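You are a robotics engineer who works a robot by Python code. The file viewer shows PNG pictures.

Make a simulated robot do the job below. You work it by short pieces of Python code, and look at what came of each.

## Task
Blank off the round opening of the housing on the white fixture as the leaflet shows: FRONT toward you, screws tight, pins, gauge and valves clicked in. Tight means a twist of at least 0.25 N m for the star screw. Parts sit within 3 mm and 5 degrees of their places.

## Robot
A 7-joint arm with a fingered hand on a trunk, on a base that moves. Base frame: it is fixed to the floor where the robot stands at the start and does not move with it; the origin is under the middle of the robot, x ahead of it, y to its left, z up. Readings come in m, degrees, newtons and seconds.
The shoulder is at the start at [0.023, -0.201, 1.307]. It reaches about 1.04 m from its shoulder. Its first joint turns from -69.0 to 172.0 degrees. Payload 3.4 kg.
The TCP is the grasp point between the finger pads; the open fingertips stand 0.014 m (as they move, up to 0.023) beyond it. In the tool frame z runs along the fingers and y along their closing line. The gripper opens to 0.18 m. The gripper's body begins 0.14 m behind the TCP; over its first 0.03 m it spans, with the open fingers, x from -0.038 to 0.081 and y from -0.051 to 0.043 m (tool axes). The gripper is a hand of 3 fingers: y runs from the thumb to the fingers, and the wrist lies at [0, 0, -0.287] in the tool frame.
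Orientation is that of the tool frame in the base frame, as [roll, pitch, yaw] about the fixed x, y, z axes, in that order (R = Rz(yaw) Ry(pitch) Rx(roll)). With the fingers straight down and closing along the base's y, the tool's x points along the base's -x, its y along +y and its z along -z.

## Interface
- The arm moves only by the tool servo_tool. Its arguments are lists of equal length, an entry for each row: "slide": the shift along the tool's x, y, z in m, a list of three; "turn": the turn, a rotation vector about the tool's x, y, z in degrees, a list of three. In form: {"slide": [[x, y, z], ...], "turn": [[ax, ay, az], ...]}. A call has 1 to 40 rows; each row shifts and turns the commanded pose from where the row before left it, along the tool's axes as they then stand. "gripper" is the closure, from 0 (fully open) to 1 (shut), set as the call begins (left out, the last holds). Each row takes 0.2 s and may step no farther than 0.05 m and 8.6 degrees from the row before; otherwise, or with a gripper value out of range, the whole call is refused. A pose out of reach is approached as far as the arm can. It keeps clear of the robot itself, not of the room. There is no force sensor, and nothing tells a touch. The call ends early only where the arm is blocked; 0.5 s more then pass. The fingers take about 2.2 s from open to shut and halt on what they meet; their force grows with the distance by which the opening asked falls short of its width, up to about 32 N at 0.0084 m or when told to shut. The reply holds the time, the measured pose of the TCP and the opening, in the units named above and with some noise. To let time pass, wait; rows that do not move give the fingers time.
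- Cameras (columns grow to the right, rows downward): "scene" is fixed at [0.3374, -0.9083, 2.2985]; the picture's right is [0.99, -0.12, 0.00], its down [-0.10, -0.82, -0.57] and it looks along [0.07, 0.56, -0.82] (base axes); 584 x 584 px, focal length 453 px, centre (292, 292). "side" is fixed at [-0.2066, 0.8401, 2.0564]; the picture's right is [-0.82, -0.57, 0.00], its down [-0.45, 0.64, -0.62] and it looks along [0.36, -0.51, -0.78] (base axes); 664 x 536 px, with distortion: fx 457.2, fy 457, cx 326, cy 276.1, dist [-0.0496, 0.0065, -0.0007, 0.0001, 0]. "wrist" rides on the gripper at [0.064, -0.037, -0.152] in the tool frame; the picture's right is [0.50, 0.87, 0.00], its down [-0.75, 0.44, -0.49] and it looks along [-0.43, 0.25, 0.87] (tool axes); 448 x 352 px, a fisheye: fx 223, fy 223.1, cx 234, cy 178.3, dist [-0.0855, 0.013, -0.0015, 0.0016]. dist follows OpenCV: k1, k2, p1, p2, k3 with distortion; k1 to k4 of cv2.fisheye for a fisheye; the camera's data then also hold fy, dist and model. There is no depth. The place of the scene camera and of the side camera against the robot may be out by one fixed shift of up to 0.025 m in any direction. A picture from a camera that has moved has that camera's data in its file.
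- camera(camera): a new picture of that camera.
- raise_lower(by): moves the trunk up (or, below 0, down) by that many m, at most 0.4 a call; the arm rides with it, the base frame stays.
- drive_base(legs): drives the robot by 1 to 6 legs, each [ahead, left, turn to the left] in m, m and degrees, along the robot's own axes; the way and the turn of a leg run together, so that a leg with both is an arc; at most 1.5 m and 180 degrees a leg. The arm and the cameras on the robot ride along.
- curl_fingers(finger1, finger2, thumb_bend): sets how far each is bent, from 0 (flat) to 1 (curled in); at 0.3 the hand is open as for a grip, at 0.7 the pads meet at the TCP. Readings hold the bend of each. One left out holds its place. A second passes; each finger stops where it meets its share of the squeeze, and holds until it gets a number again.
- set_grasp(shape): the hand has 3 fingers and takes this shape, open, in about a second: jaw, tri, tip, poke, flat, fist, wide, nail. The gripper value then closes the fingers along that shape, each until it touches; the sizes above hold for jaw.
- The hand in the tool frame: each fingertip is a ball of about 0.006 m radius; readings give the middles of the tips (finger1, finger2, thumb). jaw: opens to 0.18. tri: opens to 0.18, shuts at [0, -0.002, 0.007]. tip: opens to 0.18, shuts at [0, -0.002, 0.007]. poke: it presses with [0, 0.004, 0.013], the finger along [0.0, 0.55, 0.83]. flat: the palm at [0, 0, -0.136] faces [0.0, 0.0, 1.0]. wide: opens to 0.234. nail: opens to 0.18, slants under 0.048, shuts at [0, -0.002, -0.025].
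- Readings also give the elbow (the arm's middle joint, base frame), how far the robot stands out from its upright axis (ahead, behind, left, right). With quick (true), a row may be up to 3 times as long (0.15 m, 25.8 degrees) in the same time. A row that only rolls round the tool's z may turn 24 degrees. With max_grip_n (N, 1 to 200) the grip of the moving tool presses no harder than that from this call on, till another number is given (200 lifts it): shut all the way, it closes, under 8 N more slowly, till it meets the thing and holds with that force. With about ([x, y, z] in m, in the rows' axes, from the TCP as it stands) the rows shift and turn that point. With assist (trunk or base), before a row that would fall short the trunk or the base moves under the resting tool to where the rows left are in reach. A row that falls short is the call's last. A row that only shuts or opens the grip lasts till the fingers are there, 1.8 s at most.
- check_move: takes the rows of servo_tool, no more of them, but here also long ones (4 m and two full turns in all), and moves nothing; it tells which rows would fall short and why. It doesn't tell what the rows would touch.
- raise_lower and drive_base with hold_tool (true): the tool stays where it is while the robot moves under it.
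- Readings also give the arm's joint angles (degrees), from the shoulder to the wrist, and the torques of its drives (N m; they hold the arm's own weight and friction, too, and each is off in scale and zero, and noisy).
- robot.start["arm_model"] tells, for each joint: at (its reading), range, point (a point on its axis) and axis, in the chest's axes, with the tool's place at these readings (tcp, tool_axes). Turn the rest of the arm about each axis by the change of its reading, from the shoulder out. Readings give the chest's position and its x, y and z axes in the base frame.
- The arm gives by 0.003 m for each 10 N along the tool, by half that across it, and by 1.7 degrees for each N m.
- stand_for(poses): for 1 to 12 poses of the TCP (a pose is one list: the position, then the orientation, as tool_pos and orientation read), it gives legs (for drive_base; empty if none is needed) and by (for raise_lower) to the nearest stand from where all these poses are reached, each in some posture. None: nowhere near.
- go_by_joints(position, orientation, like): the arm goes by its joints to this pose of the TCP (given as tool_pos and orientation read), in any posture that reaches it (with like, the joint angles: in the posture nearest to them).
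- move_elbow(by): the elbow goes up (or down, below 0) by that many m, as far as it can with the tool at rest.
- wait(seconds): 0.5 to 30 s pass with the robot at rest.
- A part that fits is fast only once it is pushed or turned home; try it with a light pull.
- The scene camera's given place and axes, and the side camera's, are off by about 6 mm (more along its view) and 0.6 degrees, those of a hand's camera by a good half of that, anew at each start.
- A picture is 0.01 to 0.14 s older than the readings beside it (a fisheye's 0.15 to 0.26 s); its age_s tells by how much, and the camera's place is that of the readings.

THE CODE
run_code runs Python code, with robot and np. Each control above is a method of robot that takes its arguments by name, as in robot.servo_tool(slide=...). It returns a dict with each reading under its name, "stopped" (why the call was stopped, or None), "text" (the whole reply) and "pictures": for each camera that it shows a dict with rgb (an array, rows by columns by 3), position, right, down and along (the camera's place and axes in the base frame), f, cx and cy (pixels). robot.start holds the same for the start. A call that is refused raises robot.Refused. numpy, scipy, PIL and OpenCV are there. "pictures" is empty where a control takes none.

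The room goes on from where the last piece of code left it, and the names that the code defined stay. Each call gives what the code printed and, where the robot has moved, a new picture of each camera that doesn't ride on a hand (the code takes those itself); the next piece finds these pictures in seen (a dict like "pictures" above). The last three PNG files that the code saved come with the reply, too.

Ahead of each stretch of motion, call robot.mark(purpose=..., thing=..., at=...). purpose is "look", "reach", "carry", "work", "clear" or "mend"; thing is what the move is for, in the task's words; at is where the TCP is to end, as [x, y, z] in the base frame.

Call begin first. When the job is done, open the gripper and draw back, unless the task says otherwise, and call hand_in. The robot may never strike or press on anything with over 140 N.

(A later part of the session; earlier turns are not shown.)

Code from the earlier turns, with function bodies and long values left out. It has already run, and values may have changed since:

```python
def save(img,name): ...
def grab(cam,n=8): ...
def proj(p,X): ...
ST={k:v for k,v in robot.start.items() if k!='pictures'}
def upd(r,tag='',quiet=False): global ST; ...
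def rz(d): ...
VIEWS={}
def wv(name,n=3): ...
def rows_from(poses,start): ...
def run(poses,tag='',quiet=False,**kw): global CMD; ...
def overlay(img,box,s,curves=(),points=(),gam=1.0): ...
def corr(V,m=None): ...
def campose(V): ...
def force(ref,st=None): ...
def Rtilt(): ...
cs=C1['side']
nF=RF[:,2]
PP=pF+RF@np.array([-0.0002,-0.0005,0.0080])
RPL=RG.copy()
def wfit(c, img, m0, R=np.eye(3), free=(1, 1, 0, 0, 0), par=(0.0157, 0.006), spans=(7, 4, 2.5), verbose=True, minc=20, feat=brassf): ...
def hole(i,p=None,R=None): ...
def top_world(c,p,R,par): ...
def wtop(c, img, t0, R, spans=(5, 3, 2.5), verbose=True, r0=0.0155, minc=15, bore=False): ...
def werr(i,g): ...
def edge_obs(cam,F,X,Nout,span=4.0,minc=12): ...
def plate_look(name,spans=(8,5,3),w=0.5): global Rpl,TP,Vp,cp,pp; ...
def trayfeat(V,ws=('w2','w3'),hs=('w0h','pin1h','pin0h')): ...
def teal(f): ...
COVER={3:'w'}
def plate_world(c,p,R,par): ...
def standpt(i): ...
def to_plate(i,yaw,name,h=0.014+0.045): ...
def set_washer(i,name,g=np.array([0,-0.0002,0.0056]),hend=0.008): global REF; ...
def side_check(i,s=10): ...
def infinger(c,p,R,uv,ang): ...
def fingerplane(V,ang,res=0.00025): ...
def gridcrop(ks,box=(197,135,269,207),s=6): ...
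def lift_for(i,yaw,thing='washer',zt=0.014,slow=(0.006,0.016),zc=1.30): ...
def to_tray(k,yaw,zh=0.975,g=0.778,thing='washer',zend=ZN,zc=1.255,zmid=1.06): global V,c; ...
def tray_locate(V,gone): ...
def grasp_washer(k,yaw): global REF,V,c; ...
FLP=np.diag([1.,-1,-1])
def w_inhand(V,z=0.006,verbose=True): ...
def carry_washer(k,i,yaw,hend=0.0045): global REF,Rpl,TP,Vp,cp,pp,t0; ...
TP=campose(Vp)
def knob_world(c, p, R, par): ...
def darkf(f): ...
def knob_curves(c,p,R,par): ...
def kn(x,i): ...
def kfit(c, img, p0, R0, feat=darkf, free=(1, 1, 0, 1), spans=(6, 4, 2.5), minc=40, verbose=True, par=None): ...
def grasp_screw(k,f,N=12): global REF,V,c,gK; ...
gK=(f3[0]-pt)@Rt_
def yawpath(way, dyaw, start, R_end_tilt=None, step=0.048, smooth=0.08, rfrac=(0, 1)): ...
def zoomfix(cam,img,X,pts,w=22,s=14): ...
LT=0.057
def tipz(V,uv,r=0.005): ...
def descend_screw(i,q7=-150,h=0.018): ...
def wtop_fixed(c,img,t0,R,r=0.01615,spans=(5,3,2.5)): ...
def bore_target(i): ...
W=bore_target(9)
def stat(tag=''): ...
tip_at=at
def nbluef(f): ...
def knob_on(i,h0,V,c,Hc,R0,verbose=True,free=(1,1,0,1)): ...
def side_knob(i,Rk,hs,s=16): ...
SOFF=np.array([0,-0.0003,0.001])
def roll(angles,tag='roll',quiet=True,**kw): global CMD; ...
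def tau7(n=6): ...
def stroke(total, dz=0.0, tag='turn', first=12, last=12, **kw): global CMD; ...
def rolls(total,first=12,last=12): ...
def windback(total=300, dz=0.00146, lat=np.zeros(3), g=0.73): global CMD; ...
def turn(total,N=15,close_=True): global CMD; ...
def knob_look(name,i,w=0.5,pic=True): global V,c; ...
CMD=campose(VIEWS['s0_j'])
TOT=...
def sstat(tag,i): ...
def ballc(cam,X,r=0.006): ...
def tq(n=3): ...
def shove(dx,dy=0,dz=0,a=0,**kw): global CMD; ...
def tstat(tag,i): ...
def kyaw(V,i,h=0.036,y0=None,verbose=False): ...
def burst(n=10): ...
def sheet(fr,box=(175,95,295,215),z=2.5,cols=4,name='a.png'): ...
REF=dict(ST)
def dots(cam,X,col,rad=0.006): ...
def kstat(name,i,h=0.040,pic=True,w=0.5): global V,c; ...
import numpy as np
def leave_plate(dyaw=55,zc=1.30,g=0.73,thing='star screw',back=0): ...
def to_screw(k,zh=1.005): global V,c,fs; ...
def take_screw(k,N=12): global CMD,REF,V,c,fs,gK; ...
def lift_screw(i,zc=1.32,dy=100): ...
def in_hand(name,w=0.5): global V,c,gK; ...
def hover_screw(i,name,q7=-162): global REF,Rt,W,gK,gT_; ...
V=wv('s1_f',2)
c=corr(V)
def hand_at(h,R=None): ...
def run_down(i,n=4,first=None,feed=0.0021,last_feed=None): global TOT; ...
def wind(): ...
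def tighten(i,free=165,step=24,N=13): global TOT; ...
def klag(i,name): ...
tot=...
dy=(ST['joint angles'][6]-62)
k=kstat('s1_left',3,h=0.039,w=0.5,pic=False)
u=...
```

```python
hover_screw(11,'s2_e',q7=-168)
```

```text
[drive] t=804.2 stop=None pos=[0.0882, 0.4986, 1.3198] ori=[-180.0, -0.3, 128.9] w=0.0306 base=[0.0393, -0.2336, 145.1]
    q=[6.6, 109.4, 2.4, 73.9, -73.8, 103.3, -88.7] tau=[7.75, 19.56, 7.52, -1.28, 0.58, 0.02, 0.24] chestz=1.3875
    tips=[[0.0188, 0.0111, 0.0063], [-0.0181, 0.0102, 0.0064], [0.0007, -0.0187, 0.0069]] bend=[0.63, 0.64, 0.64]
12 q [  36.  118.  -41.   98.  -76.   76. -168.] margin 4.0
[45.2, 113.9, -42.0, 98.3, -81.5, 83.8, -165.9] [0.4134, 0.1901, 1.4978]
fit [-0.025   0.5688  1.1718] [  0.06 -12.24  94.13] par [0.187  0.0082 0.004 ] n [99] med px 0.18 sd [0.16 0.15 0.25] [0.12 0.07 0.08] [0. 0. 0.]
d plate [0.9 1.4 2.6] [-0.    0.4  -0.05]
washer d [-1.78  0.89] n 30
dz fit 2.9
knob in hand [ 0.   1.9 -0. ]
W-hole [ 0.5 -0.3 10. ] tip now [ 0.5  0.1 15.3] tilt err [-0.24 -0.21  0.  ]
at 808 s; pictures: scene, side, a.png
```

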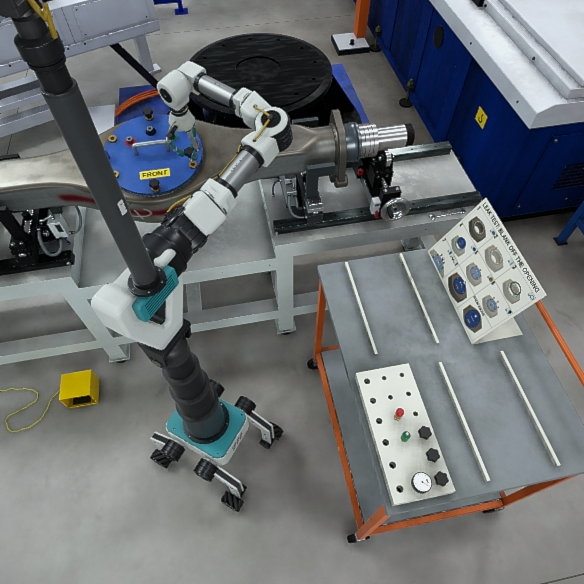

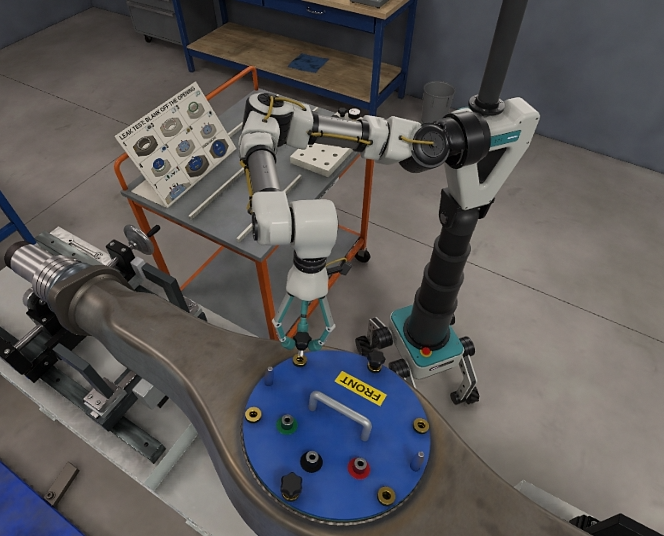

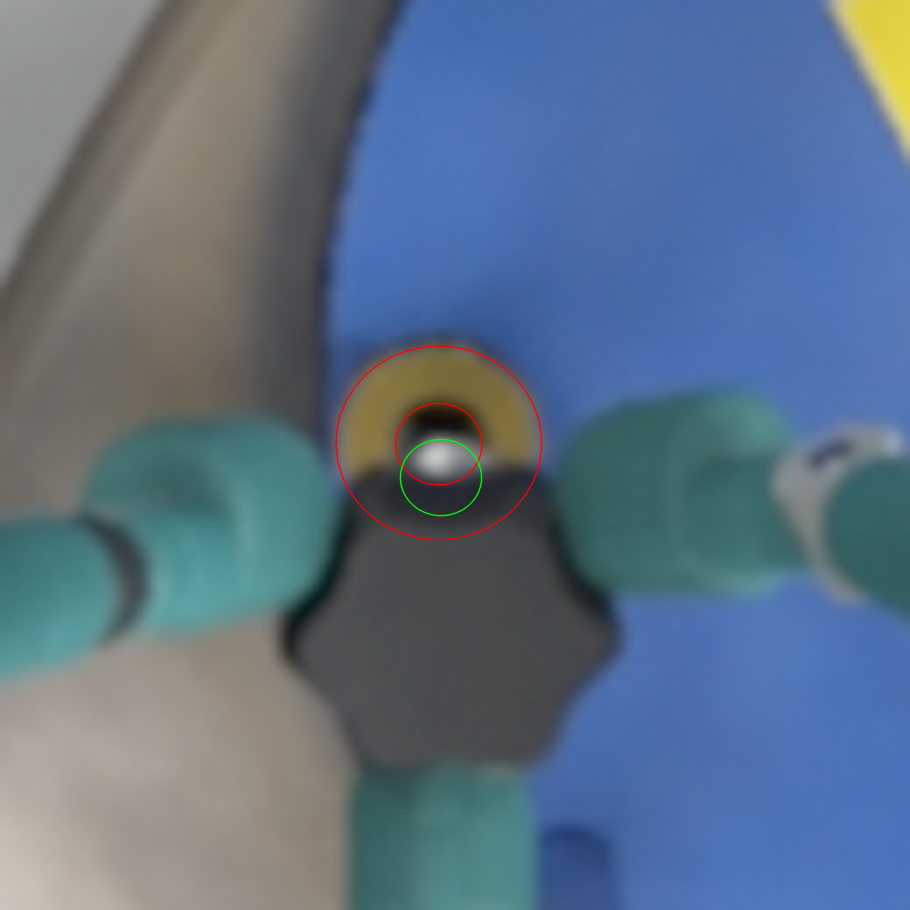

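```python
Vv=VIEWS['s1_l']; cc=corr(Vv); p,R=campose(Vv); e=np.array([np.cos(np.radians(30)),np.sin(np.radians(30)),0]); cu=[]
for r_ in (0.02,0.04,0.06,0.08,0.10):
    cu.append((proj(cc,p+(np.outer(np.ones(30),e*r_)+np.outer(np.linspace(0.03,-0.08,30),[0,0,1]))@R.T),(255,0,0) if r_!=0.08 else (255,255,0)))
for z_ in (0.02,0,-0.02,-0.04,-0.06):
    cu.append((proj(cc,p+(np.outer(np.linspace(0.02,0.11,30),e)+np.array([0,0,z_]))@R.T),(0,255,0) if z_!=0 else (255,255,255)))
save(overlay(Vv['rgb'],(240,70,420,230),5,cu,gam=0.7),'a.png')
Sx=grab('side',8); p,R=TP
u=proj(cs,(p-R[:,2]*0.03)[None])[0].astype(int)
save(overlay(Sx['rgb'],(u[0]-50,u[1]-45,u[0]+50,u[1]+45),9,[],gam=0.7),'b.png')
```

```text
at 808 s; pictures: a.png, b.png
```

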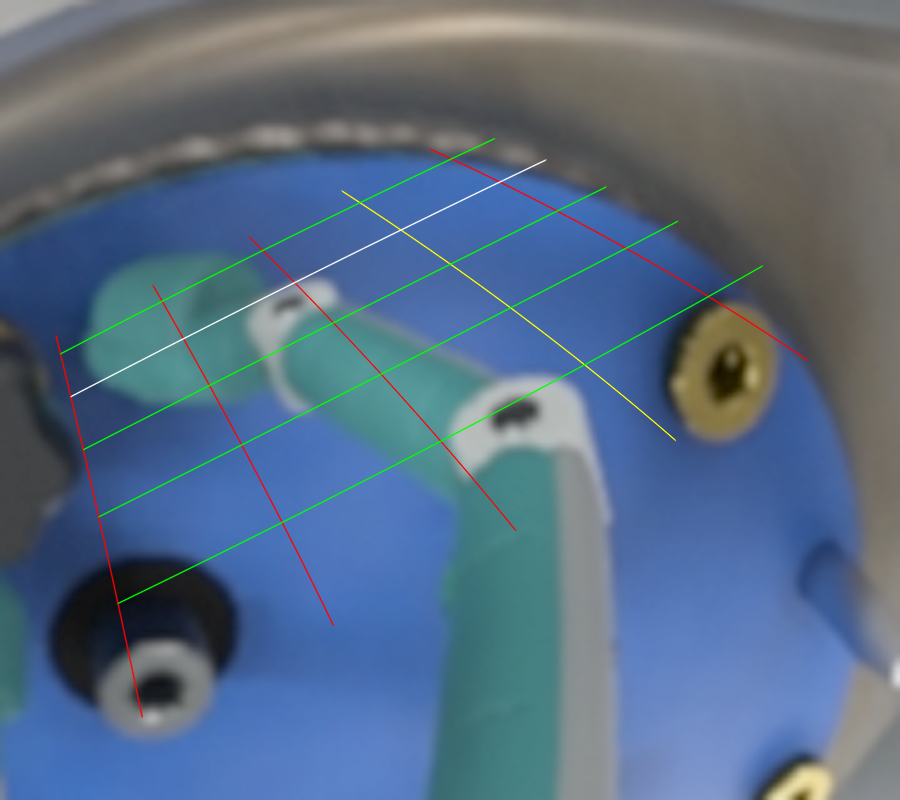

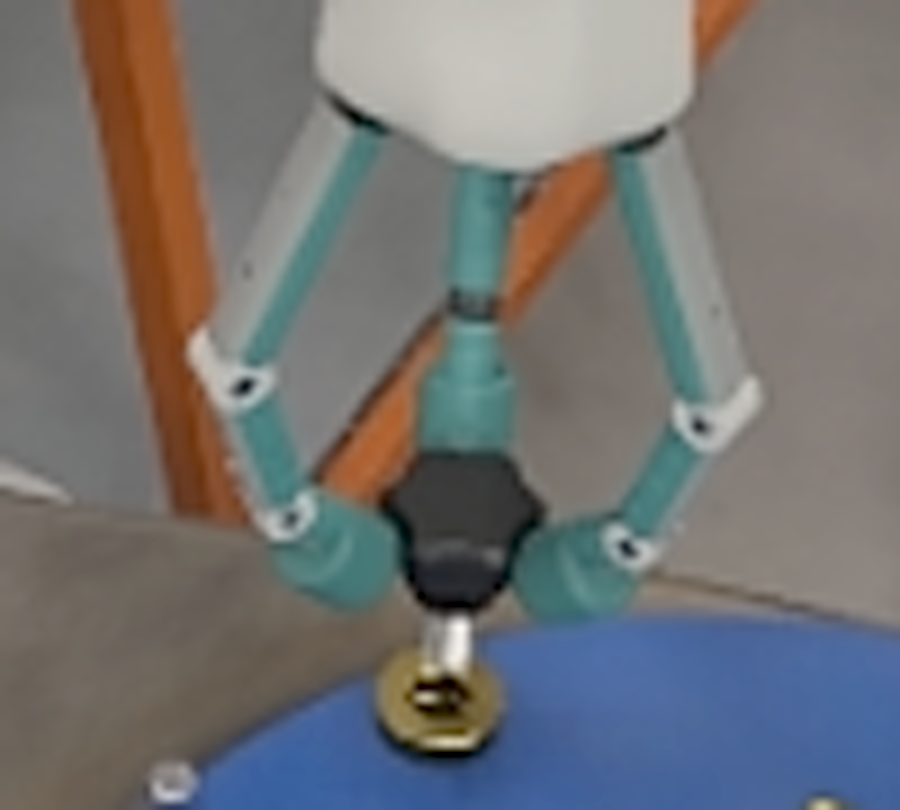

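```python
def insert_screw(i,name):
    global k
    run([tip_at(0.009),tip_at(0.003),tip_at(-0.002)],'in',quiet=True); f=stat('in')
    if f[2]>=3 or np.hypot(*f[:2])>3: print('resists'); return False
    run([tip_at(-0.007)],'in',quiet=True); f=stat('in'); tp=np.array(ST['fingertips']); print('r',np.hypot(tp[:,0],tp[:,1]).round(4))
    if f[2]>=4 and np.hypot(tp[:,0],tp[:,1]).mean()>0.0198: print('resists'); return False
    robot.mark(purpose='work',thing='star screw',at=list(map(float,W+nF*0.026))); COVER[i]='k'
    run([CMD,hand_at(0.044),hand_at(0.037)],'follow',quiet=True,gripper=0.73,max_grip_n=200)
    k=kstat(name,i,h=0.049); return True
insert_screw(11,'s2_g')
```

```text
in F [-0.3 -0.3  0.2] M [-0.04  0.03 -0.03] tip meas [-1.   2.9 -2. ] cmd -2.0 w 0.0302 q7 -165.3 tau7 0.15
in F [-0.1 -0.3 -0.2] M [-0.05  0.05  0.03] tip meas [-0.5  2.8 -6.2] cmd -7.0 w 0.0282 q7 -165.1 tau7 0.21
r [0.0185 0.0178 0.0165]
s2_g Ftool [-0.1  0.2  0.3] pos tool [  0.9  -0.3 -49.3] w 0.0475 q7 -165.2 tau7 0.22 tips [[25, 15, 6], [-27, 15, 8], [0, -31, 6]] t 812.2
  knob yaw 28.6 hand yaw 29.2 n 38 zfree [-0.2  1.4 49.1]
at 812 s; pictures: scene, side, a.png
```

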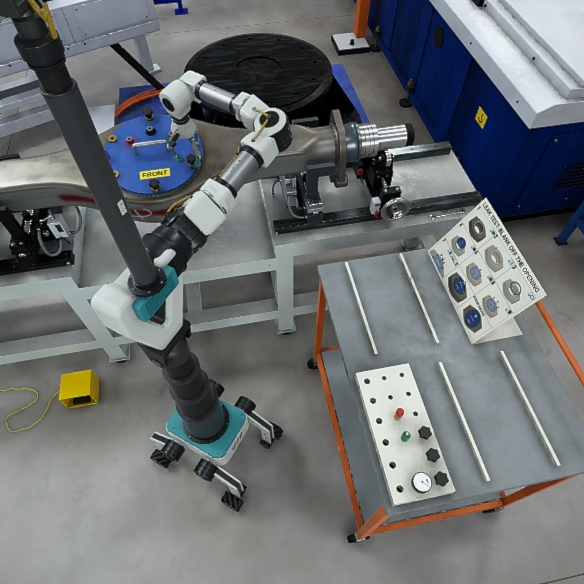

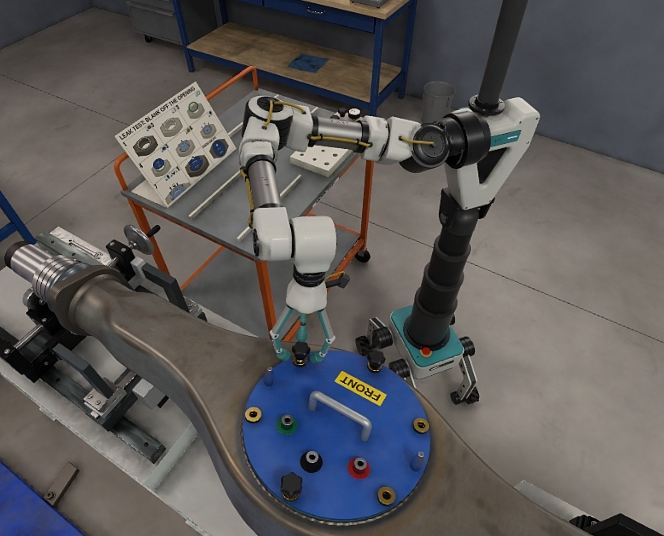

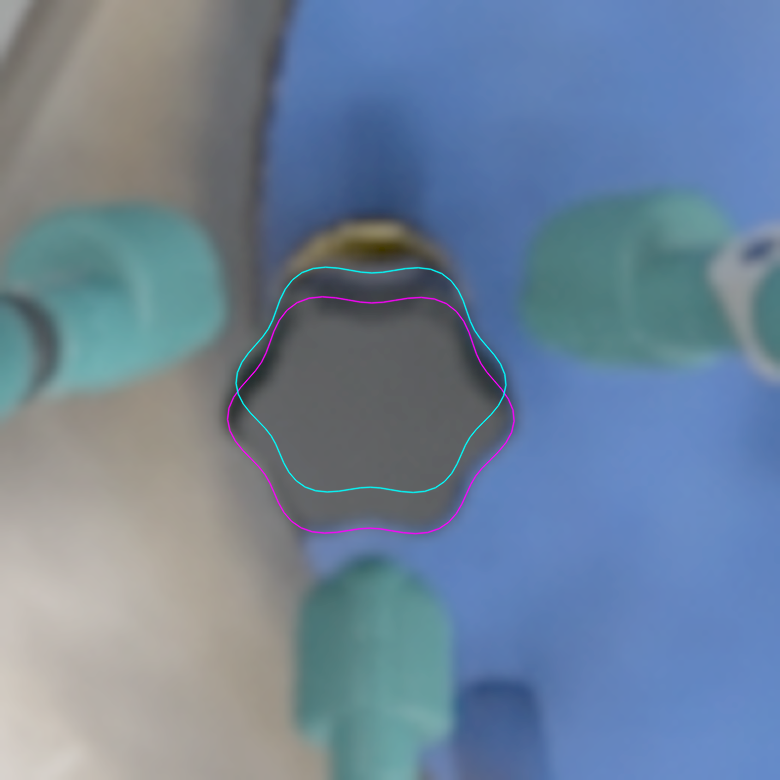

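```python
def turn(total,N=13,close_=True,dz=0.0):
    global CMD
    rr=rolls(total); sl=[[0,0,0]]*len(rr); tu=[[0,0,a] for a in rr]; kw={}
    if close_:
        sl=([[0,0,float(dz)]] if dz else [])+[[0,0,0]]+sl; tu=[[0,0,0]]*(2 if dz else 1)+tu; kw=dict(gripper=1.0,max_grip_n=N)
    r=upd(robot.servo_tool(slide=sl,turn=tu,**kw),'turn',True)
    CMD=(CMD[0]+CMD[1][:,2]*dz,CMD[1]@rz(total))
    if r['stopped']: print('STOPPED',r['stopped'])
def run_down(i,n=4,dz0=0.003,feed=0.0021,last_feed=0.0225,top=168):
    global TOT
    TOT=0
    for j in range(n):
        a=300.0 if j else top-ST['joint angles'][6]
        turn(a,N=13,dz=0 if j else dz0); TOT+=a; tstat('turn %d'%TOT,i)
        tp=np.array(ST['fingertips']); r=np.hypot(tp[:,0],tp[:,1]).mean()
        if r<0.0155 or ST['joint torques'][6]>0.42 or ST['stopped']: print('CHECK'); return False
        windback(300,dz=feed if j<n-1 else (CMD[0]-W)@nF-last_feed)
    return True
ok=run_down(11)
k=kstat('s2_j',11,h=0.0405)
```

```text
turn 333 Ftool [ 0.6 -1.7  4.3] pos tool [  0.6  -0.2 -43.9] w 0.0274 q7 164.7 tau7 0.26 tips [[16, 8, 7], [-16, 11, 7], [-1, -18, 7]] t 816.2
turn 633 Ftool [1.1 0.1 6.1] pos tool [ -0.7   0.5 -42.2] w 0.034 q7 164.6 tau7 0.27 tips [[19, 11, 7], [-20, 10, 7], [0, -22, 6]] t 825.3
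turn 933 Ftool [ 1.2 -2.2  8. ] pos tool [  0.7   0.8 -41.4] w 0.0329 q7 164.9 tau7 0.26 tips [[17, 10, 7], [-20, 11, 7], [-1, -21, 6]] t 834.0
turn 1233 Ftool [ 1.8 -1.2  8. ] pos tool [ -0.1   0.2 -36.4] w 0.0336 q7 165.0 tau7 0.27 tips [[17, 10, 6], [-20, 11, 7], [0, -21, 6]] t 843.7
s2_j Ftool [-0.   0.1 -0.8] pos tool [  1.3   0.3 -34. ] w 0.0488 q7 -131.5 tau7 0.27 tips [[27, 16, 7], [-27, 16, 7], [0, -31, 7]] t 848.7
  knob yaw 3.7 hand yaw 55.8 n 37 zfree [ 1.6  0.1 42.1]
at 849 s; pictures: scene, side, a.png
```

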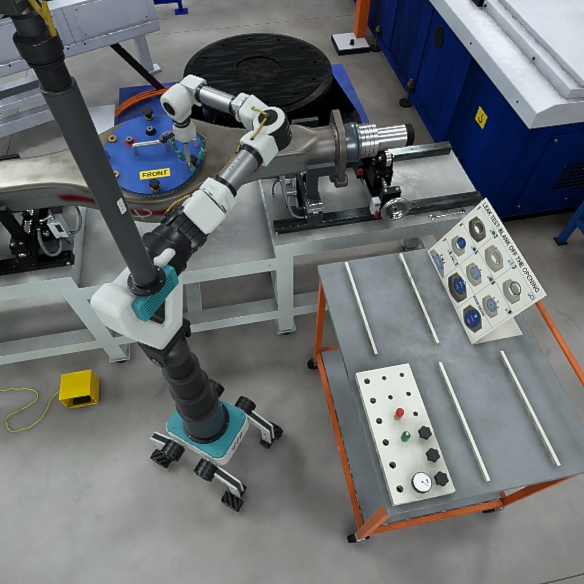

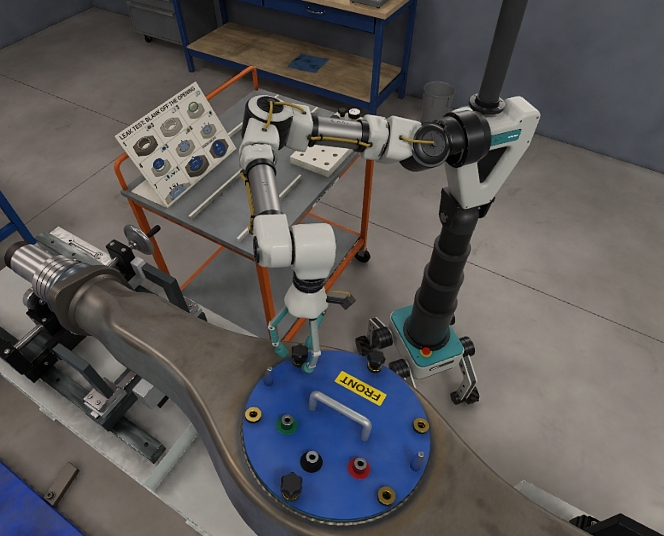

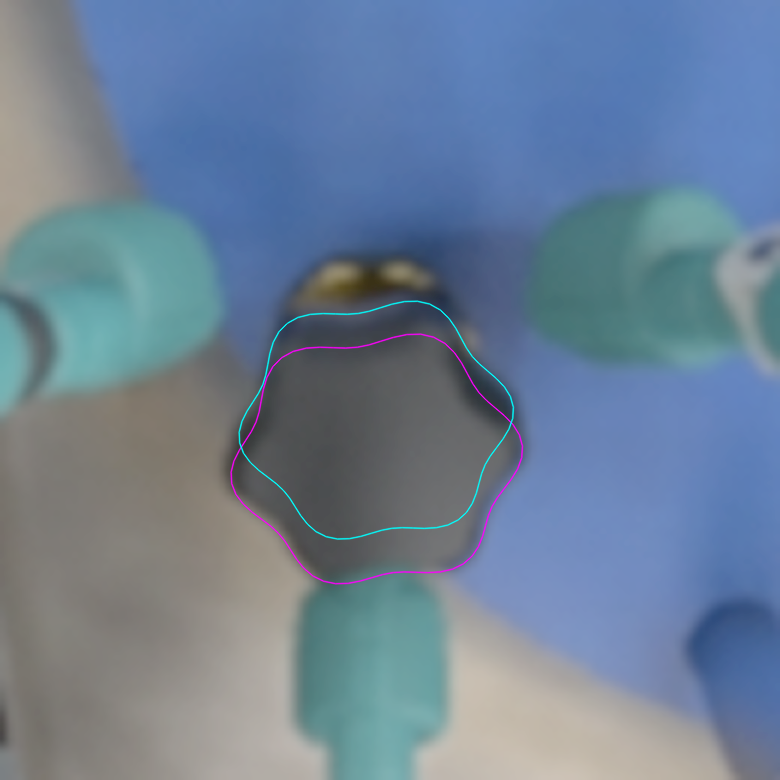

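```python
def arc(C,R0,a0,a1,s0,s1):
    n=max(1,int(np.ceil(abs(a1-a0)/8.5))); out=[]
    for t in np.arange(1,n+1)/n:
        R=R0@rz(a0+(a1-a0)*t); out.append((C+R[:,0]*(s0+(s1-s0)*t),R))
    return out
def tknob(i):
    R=CMD[1]; F=-(R.T@force(REF)[:3]); d=(C0-np.array(ST['tool_pos']))@R
    return ST['joint torques'][6]-0.255-(d[0]*F[1]-d[1]*F[0])
def final_stroke(i,N=13):
    global CMD,C0,R00,TOT,ANG,SH
    C0,R00=CMD; free=1461-TOT; end=min(1536-TOT,168.5-ST['joint angles'][6]); mid=end-24
    ps=[CMD]; a=0
    for b in rolls(free,last=0): a+=b; ps.append((C0,R00@rz(a)))
    ps+=arc(C0,R00,free,mid,0,0.007)
    sl,tu=rows_from(ps,CMD)
    for j in range(len(sl)):
        if np.linalg.norm(sl[j])<1e-9: sl[j]=[0,0,0]; tu[j]=[0,0,float(np.clip(tu[j][2],-23.999,23.999))]
    upd(robot.servo_tool(slide=sl,turn=tu,gripper=1.0,max_grip_n=N),'tighten',True); CMD=ps[-1]; ANG,SH=mid,0.007
    tstat('at %d wind %.0f twist %.2f'%(TOT+mid,wind(),tknob(i)),i)
    h=(np.array(ST['tool_pos'])-W)@nF
    if h>0.037 or ST['stopped']: print('CHECK'); return False
    if tknob(i)<0.42:
        run(arc(C0,R00,mid,end,0.007,0.011),'tighten',quiet=True); ANG,SH=end,0.011
        tstat('at %d wind %.0f twist %.2f'%(TOT+end,wind(),tknob(i)),i)
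final_stroke(11)
k=kstat('s2_k',11,h=0.0392); print('twist',round(tknob(11),2))
```

```text
at 1509 wind 5 twist -0.00 Ftool [-5.6 -0.2 23.9] pos tool [  3.6  -1.9 -21.8] w 0.0176 q7 143.5 tau7 0.24 tips [[8, 2, 4], [-15, 6, 6], [1, -12, 5]] t 853.5
at 1533 wind 104 twist 0.01 Ftool [11.3  2.  24.5] pos tool [ 17.6   2.1 -24.1] w 0.0139 q7 167.8 tau7 0.28 tips [[-4, -2, 2], [-11, 16, 7], [-1, -9, 6]] t 854.8
s2_k Ftool [31.1  4.3  6.1] pos tool [ 31.9   5.7 -36.6] w 0.0 q7 167.1 tau7 0.12 tips [[-13, -7, -2], [11, 4, 1], [0, 0, 3]] t 855.4
  knob yaw 26.9 hand yaw 55.9 n 42 zfree [ 1.   0.4 40. ]
twist -0.1
at 856 s; pictures: scene, side, a.png
```

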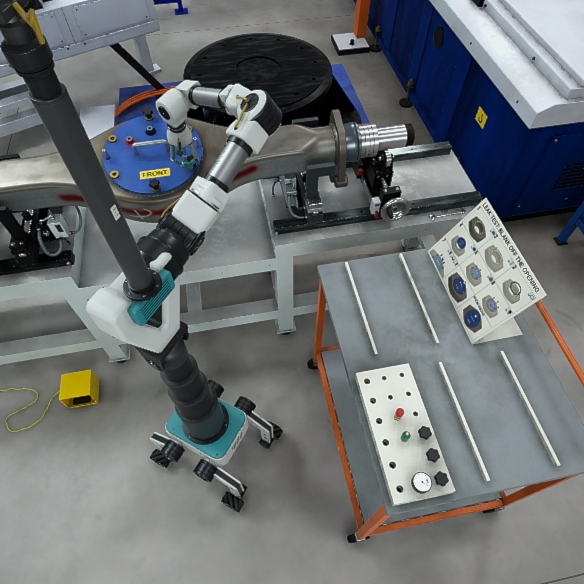

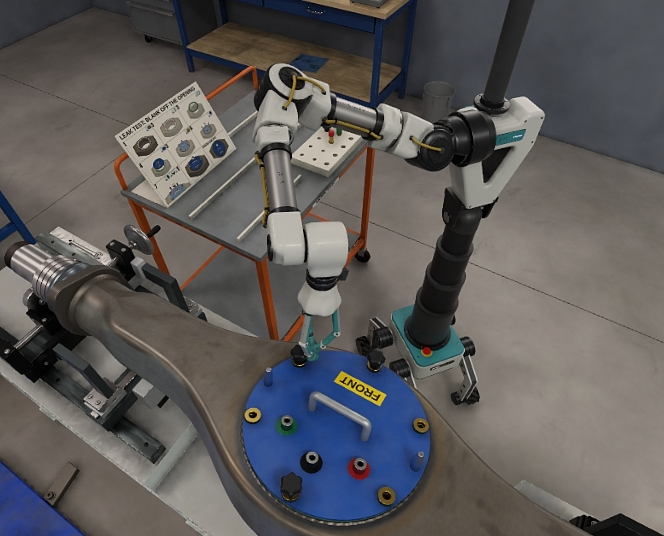

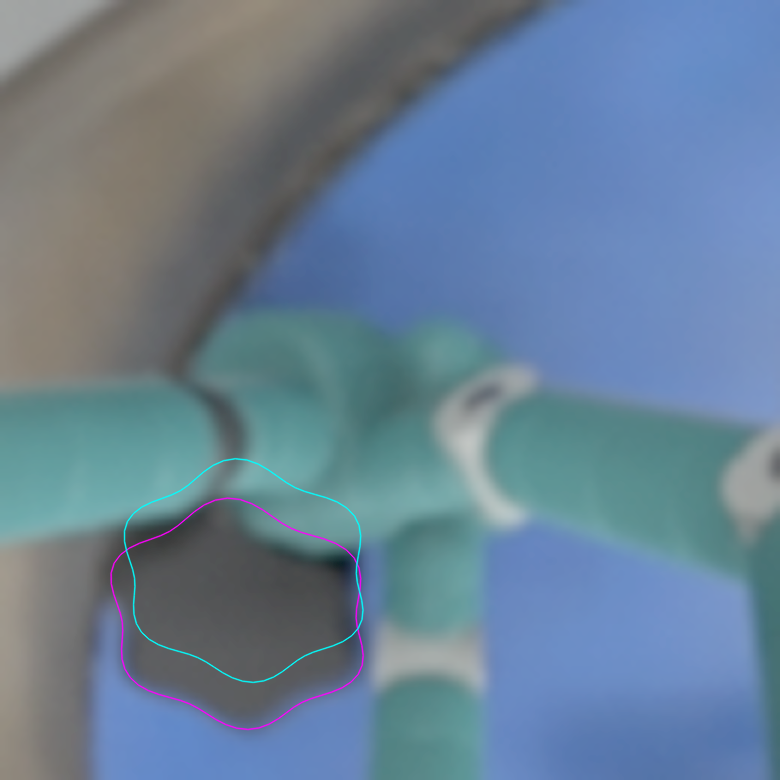

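```python
robot.mark(purpose='mend',thing='star screw',at=list(map(float,W+nF*0.055)))
p,R=CMD; print('tool x in plate',(RPL.T@R[:,0]).round(2),'hole in plate',((hole(11)-PP)@RPL).round(3),'cmd',((p-hole(11))@R*1000).round(1))
a=p+R@np.array([0.014,0.004,-0.003]); b=p+R@np.array([0.026,0.006,-0.006]); c_=p+R@np.array([0.028,0.006,-0.018]); d_=p+R@np.array([0.026,0.005,-0.036])
run([(a,R),(b,R),(c_,R),(d_,R)],'ease',quiet=True); tstat('eased',11)
V=wv('s2_l',2); save(overlay(V['rgb'],(150,70,320,240),5,[],gam=0.7),'a.png')
```

```text
tool x in plate [-0.83  0.56 -0.  ] hole in plate [-0.084 -0.146  0.   ] cmd [ 10.4   0.  -32.5]
eased Ftool [1.4 0.9 2.6] pos tool [ 37.2   5.8 -70.3] w 0.0 q7 170.1 tau7 0.14 tips [[-13, -6, 1], [10, 4, 6], [0, 0, 6]] t 857.2
at 857 s; pictures: scene, side, a.png
```

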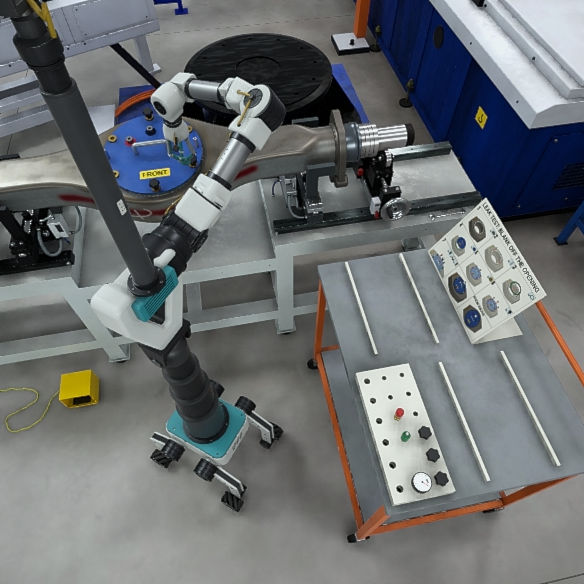

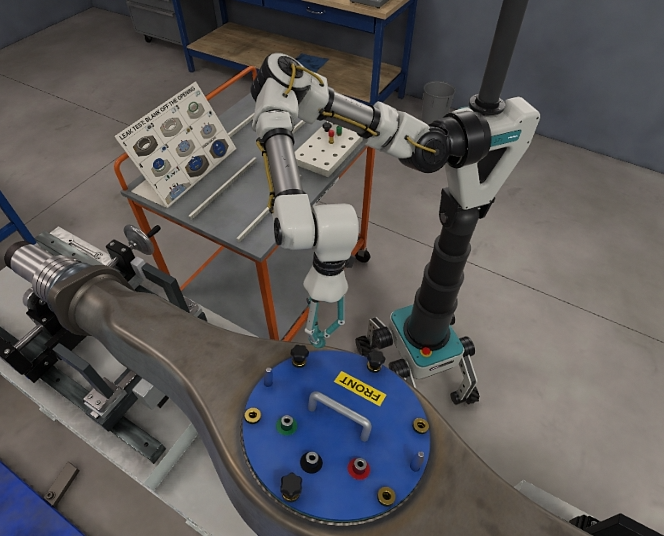

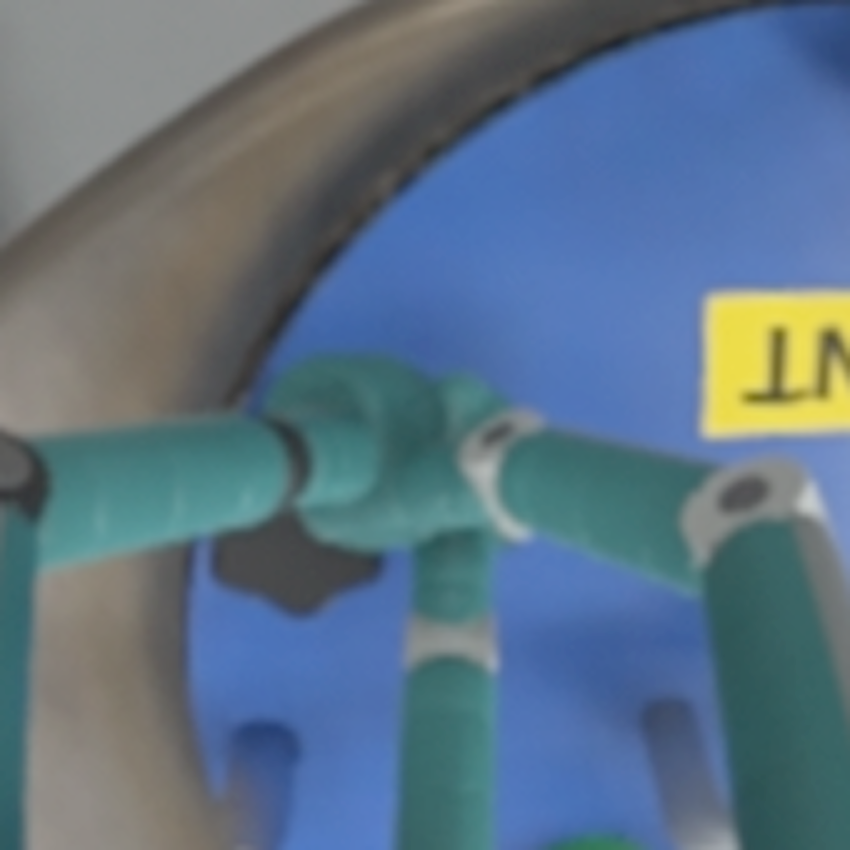

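```python
p,R=CMD; ctr=C0-nF*((C0-W)@nF)
ps=yawpath([ctr+nF*0.064],60,CMD,Rtilt())
run(ps,'over',quiet=True,gripper=0.73,max_grip_n=200)
roll(rolls(-(211-60-25),first=0,last=0))
ps=yawpath([ctr+nF*0.0245],25,CMD,Rtilt(),step=0.02)
print(ST['grip_width'],len(ps))
if ST['grip_width']>0.045:
    run(ps,'down',quiet=True); REF=dict(ST)
k=kstat('s2_m',11,h=0.0395)
```

```text
0.0488 4
s2_m Ftool [ 0.3 -0.3  0.2] pos tool [  0.1  -1.2 -36.3] w 0.0488 q7 -41.5 tau7 0.27 tips [[27, 16, 7], [-26, 15, 8], [0, -30, 7]] t 865.4
  knob yaw 27.9 hand yaw 25.6 n 14 zfree [ 0.9  0.1 42.2]
at 865 s; pictures: scene, side, a.png
```

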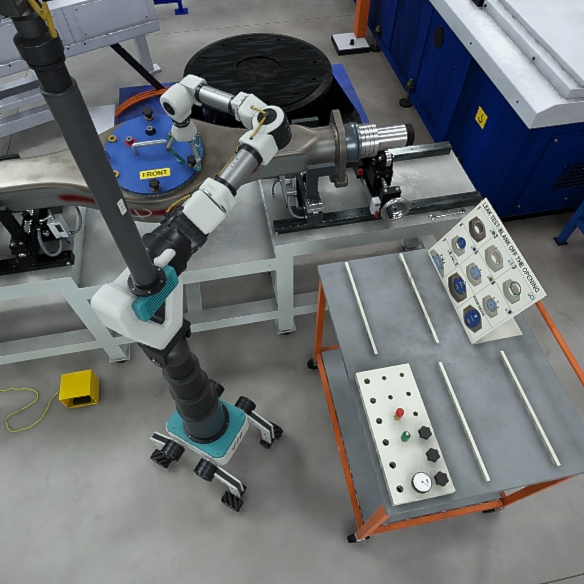

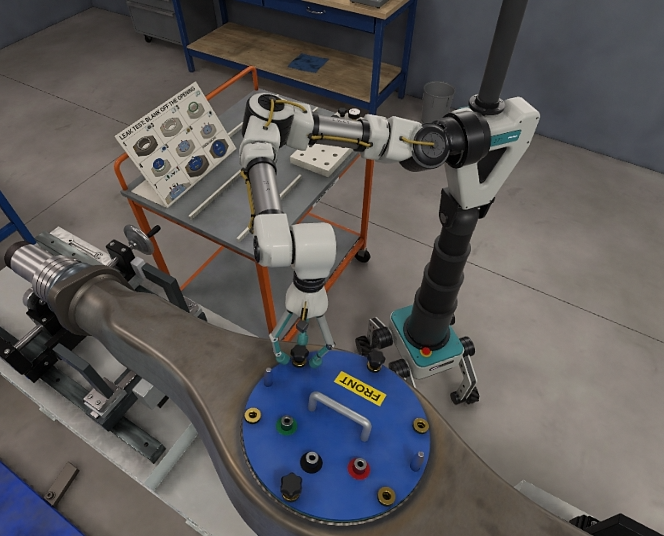

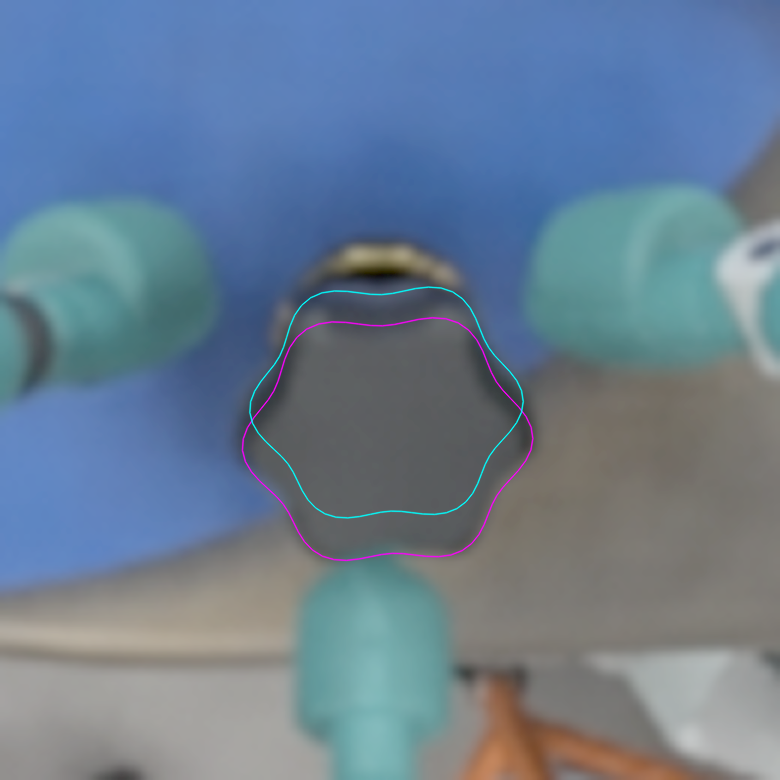

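```python
def grip_state():
    p=np.array(ST['tool_pos']); R=CMD[1]; d=(C0-p)@R; tp=np.array(ST['fingertips'])
    return (p-W)@nF, np.hypot(tp[:,0]-d[0],tp[:,1]-d[1]).mean(), d
def tighten(i,first=24,N=13,goal=0.37,nmax=9):
    global CMD,C0,TOT
    C0=CMD[0].copy(); s=0; hc=(C0-W)@nF; hc0=hc
    if first: turn(first,N=N); TOT+=first
    for j in range(nmax):
        h,r,d=grip_state(); tw=tknob(i); tstat('%d h %.1f r %.1f twist %.2f'%(TOT,h*1e3,r*1e3,tw),i)
        if r<0.016 or h<0.0185 or h>0.037 or ST['stopped']: print('CHECK'); return False
        if tw>=goal and d[0]+s>0.007: return True
        dz=0.003 if (h>0.0305 and hc>hc0-0.004) else (-0.003 if h<0.0215 else 0); ds=0.003 if (d[0]>0.003 and s<0.008) else 0
        a=min(24 if tw<0.12 else 17,168.5-ST['joint angles'][6])
        if a<4: print('end of range'); return False
        if dz==0 and ds==0 and s==0: roll([float(a)])
        else:
            a=min(a,17); C0=C0-nF*dz; hc-=dz; run(arc(C0,CMD[1],0,a,s,s+ds),'tighten',quiet=True); s+=ds
        TOT+=a
    return False
TOT=1442
ok=tighten(11); print(ok)
k=kstat('s2_n',11,h=0.0392); print('twist',round(tknob(11),2))
```

```text
1466 h 30.4 r 19.5 twist 0.10 Ftool [-8.2 -4.2 -9.2] pos tool [ -4.9  -2.8 -40.5] w 0.0255 q7 -17.9 tau7 0.36 tips [[25, 10, 8], [-13, 4, 6], [0, -16, 6]] t 867.0
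1483 h 32.2 r 21.4 twist 0.25 Ftool [-14.3 -14.  -10.5] pos tool [ -6.1  -9.8 -42.3] w 0.0206 q7 -2.3 tau7 0.46 tips [[23, -4, 5], [-6, -8, 1], [0, -10, 5]] t 868.1
1500 h 29.4 r 22.7 twist 0.33 Ftool [-32.2 -14.9 -10.4] pos tool [-14.2  -8.4 -39.4] w 0.014 q7 14.1 tau7 0.54 tips [[6, -16, -1], [-4, -3, 2], [0, -7, 3]] t 869.2
1517 h 31.6 r 25.8 twist 0.05 Ftool [-44.4  -4.2  -6.7] pos tool [-20.4   1.5 -41.6] w 0.0001 q7 30.1 tau7 0.48 tips [[-3, -16, 2], [-8, 2, 8], [0, 2, 3]] t 870.3
1534 h 24.7 r 27.0 twist -0.46 Ftool [-51.3  -1.5  -4.1] pos tool [-20.4   1.9 -34.7] w 0.0 q7 48.6 tau7 -0.05 tips [[-12, -14, -2], [-1, -2, 6], [0, 12, 0]] t 871.4
1551 h 28.5 r 27.5 twist -0.21 Ftool [-47.9   6.8  -8.8] pos tool [-17.8   8.3 -38.5] w 0.0 q7 64.9 tau7 0.35 tips [[-10, -8, 2], [-4, 3, 8], [1, 16, -1]] t 872.5
1568 h 27.4 r 27.8 twist -0.26 Ftool [-39.   16.   -7.2] pos tool [-13.   11.  -37.4] w 0.0 q7 82.1 tau7 0.24 tips [[-12, -3, 0], [-1, 6, 6], [0, 21, -5]] t 873.6
1585 h 20.7 r 27.2 twist -0.53 Ftool [-35.7  28.8   5.1] pos tool [ -7.9  15.9 -30.7] w 0.0 q7 100.1 tau7 0.09 tips [[-3, 0, 4], [-8, 7, 8], [0, 16, 0]] t 874.7
1602 h 20.6 r 26.4 twist -0.29 Ftool [-20.6  30.3   8.8] pos tool [ -1.4  17.1 -30.6] w 0.0 q7 117.0 tau7 0.3 tips [[-3, 0, 3], [-4, 8, 7], [0, 17, 0]] t 875.8
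False
s2_n Ftool [ 26.   -7.  -12.4] pos tool [ 22.   -3.4 -41. ] w 0.0 q7 134.0 tau7 0.21 tips [[-6, -12, 0], [4, -5, 3], [-1, 11, 2]] t 877.5
  knob yaw 29.6 hand yaw 28.7 n 29 zfree [-1.7  0.3 44.8]
twist 0.03
at 878 s; pictures: scene, side, a.png
```

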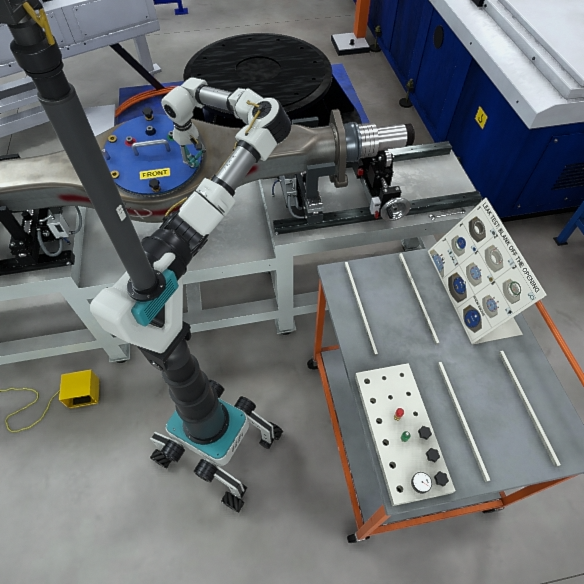

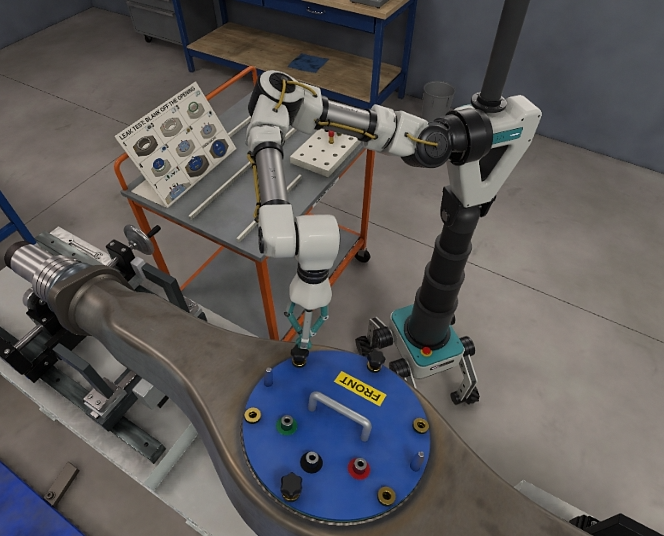

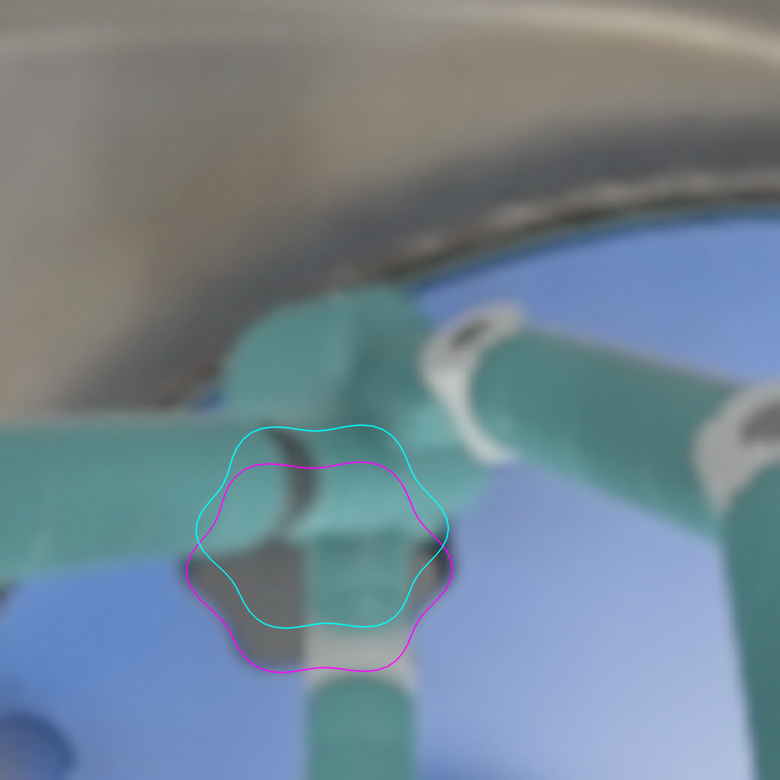

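```python
robot.mark(purpose='mend',thing='star screw',at=list(map(float,W+nF*0.055)))
p,R=CMD; print('cmd',((p-hole(11))@R*1000).round(1))
run([(p+R@np.array([0.010,-0.002,-0.012]),R),(p+R@np.array([0.014,-0.003,-0.026]),R),(p+R@np.array([0.010,-0.002,-0.040]),R)],'ease',quiet=True); tstat('eased',11)
Sx=grab('side',10); Nx=grab('scene',10)
u=proj(cs,(PP)[None])[0].astype(int)
save(overlay(Sx['rgb'],(u[0]-110,u[1]-120,u[0]+110,u[1]+110),4,[(proj(cs,np.array([hole(i)+nF*0.008+SOFF+0.016*(np.cos(t)*RPL[:,0]+np.sin(t)*RPL[:,1]) for t in np.linspace(0,6.3,30)])),(255,0,0)) for i in (1,5,7)],gam=0.7),'b.png')
```

```text
cmd [  8.5  -0.3 -34.5]
eased Ftool [-0.2  1.   0.7] pos tool [ 18.9  -1.2 -75.2] w 0.0 q7 134.4 tau7 0.15 tips [[-7, -12, 2], [4, -4, 4], [-1, 11, 2]] t 878.9
at 881 s; pictures: scene, side, b.png
```

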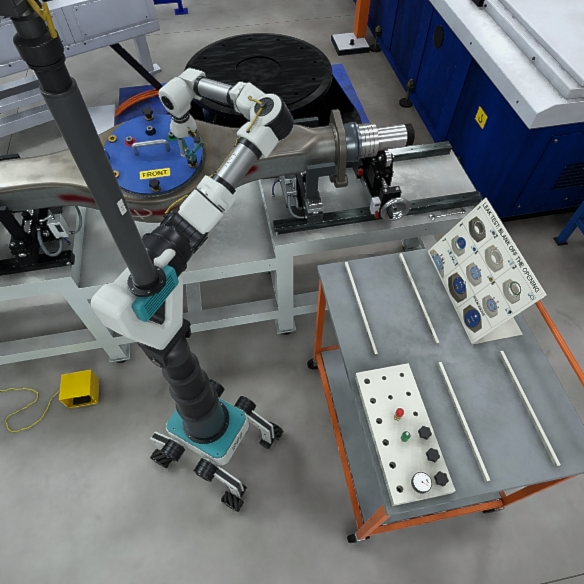

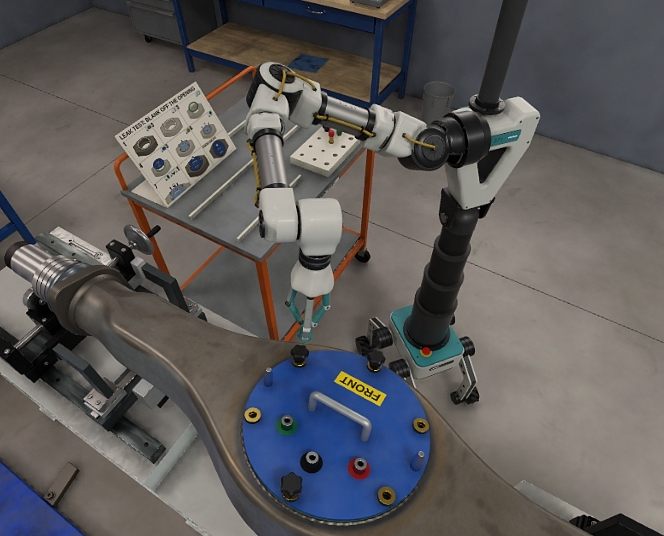

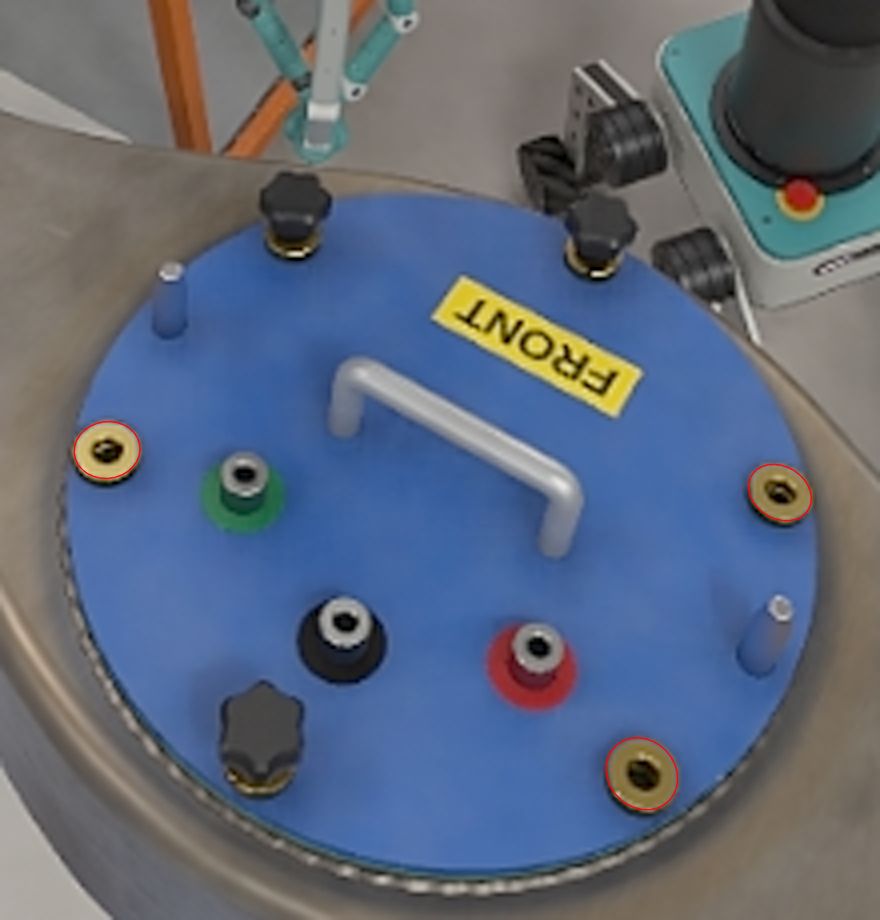

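```python
ps=yawpath([ctr+nF*0.066],42,CMD,Rtilt())
run(ps+[ps[-1]],'over',quiet=True,gripper=0.73,max_grip_n=200); print(ST['grip_width'],ST['fingertips'])
if ST['grip_width']>0.045:
    ps=yawpath([ctr+nF*0.0245],79,CMD,Rtilt(),step=0.02,rfrac=(0,0.95))
    run(ps,'down',quiet=True); REF=dict(ST)
k=kstat('s2_o',11,h=0.0395)
print('knob in hand',((k[3][0]-campose(V)[0])@campose(V)[1]*1000).round(1))
```

```text
0.013 [[-0.006, -0.0143, -0.0049], [0.0034, -0.0064, -0.0019], [-0.0003, 0.0071, -0.0035]]
s2_o Ftool [-0.6  0.7  1. ] pos tool [ -1.2   1.  -77.5] w 0.013 q7 92.0 tau7 0.24 tips [[-6, -14, -5], [3, -6, -2], [0, 7, -4]] t 885.0
  knob yaw 22.6 hand yaw 11.0 n 23 zfree [ 2.  -1.1 41.9]
knob in hand [-0.7 -2.3 35.8]
at 885 s; pictures: scene, side, a.png
```

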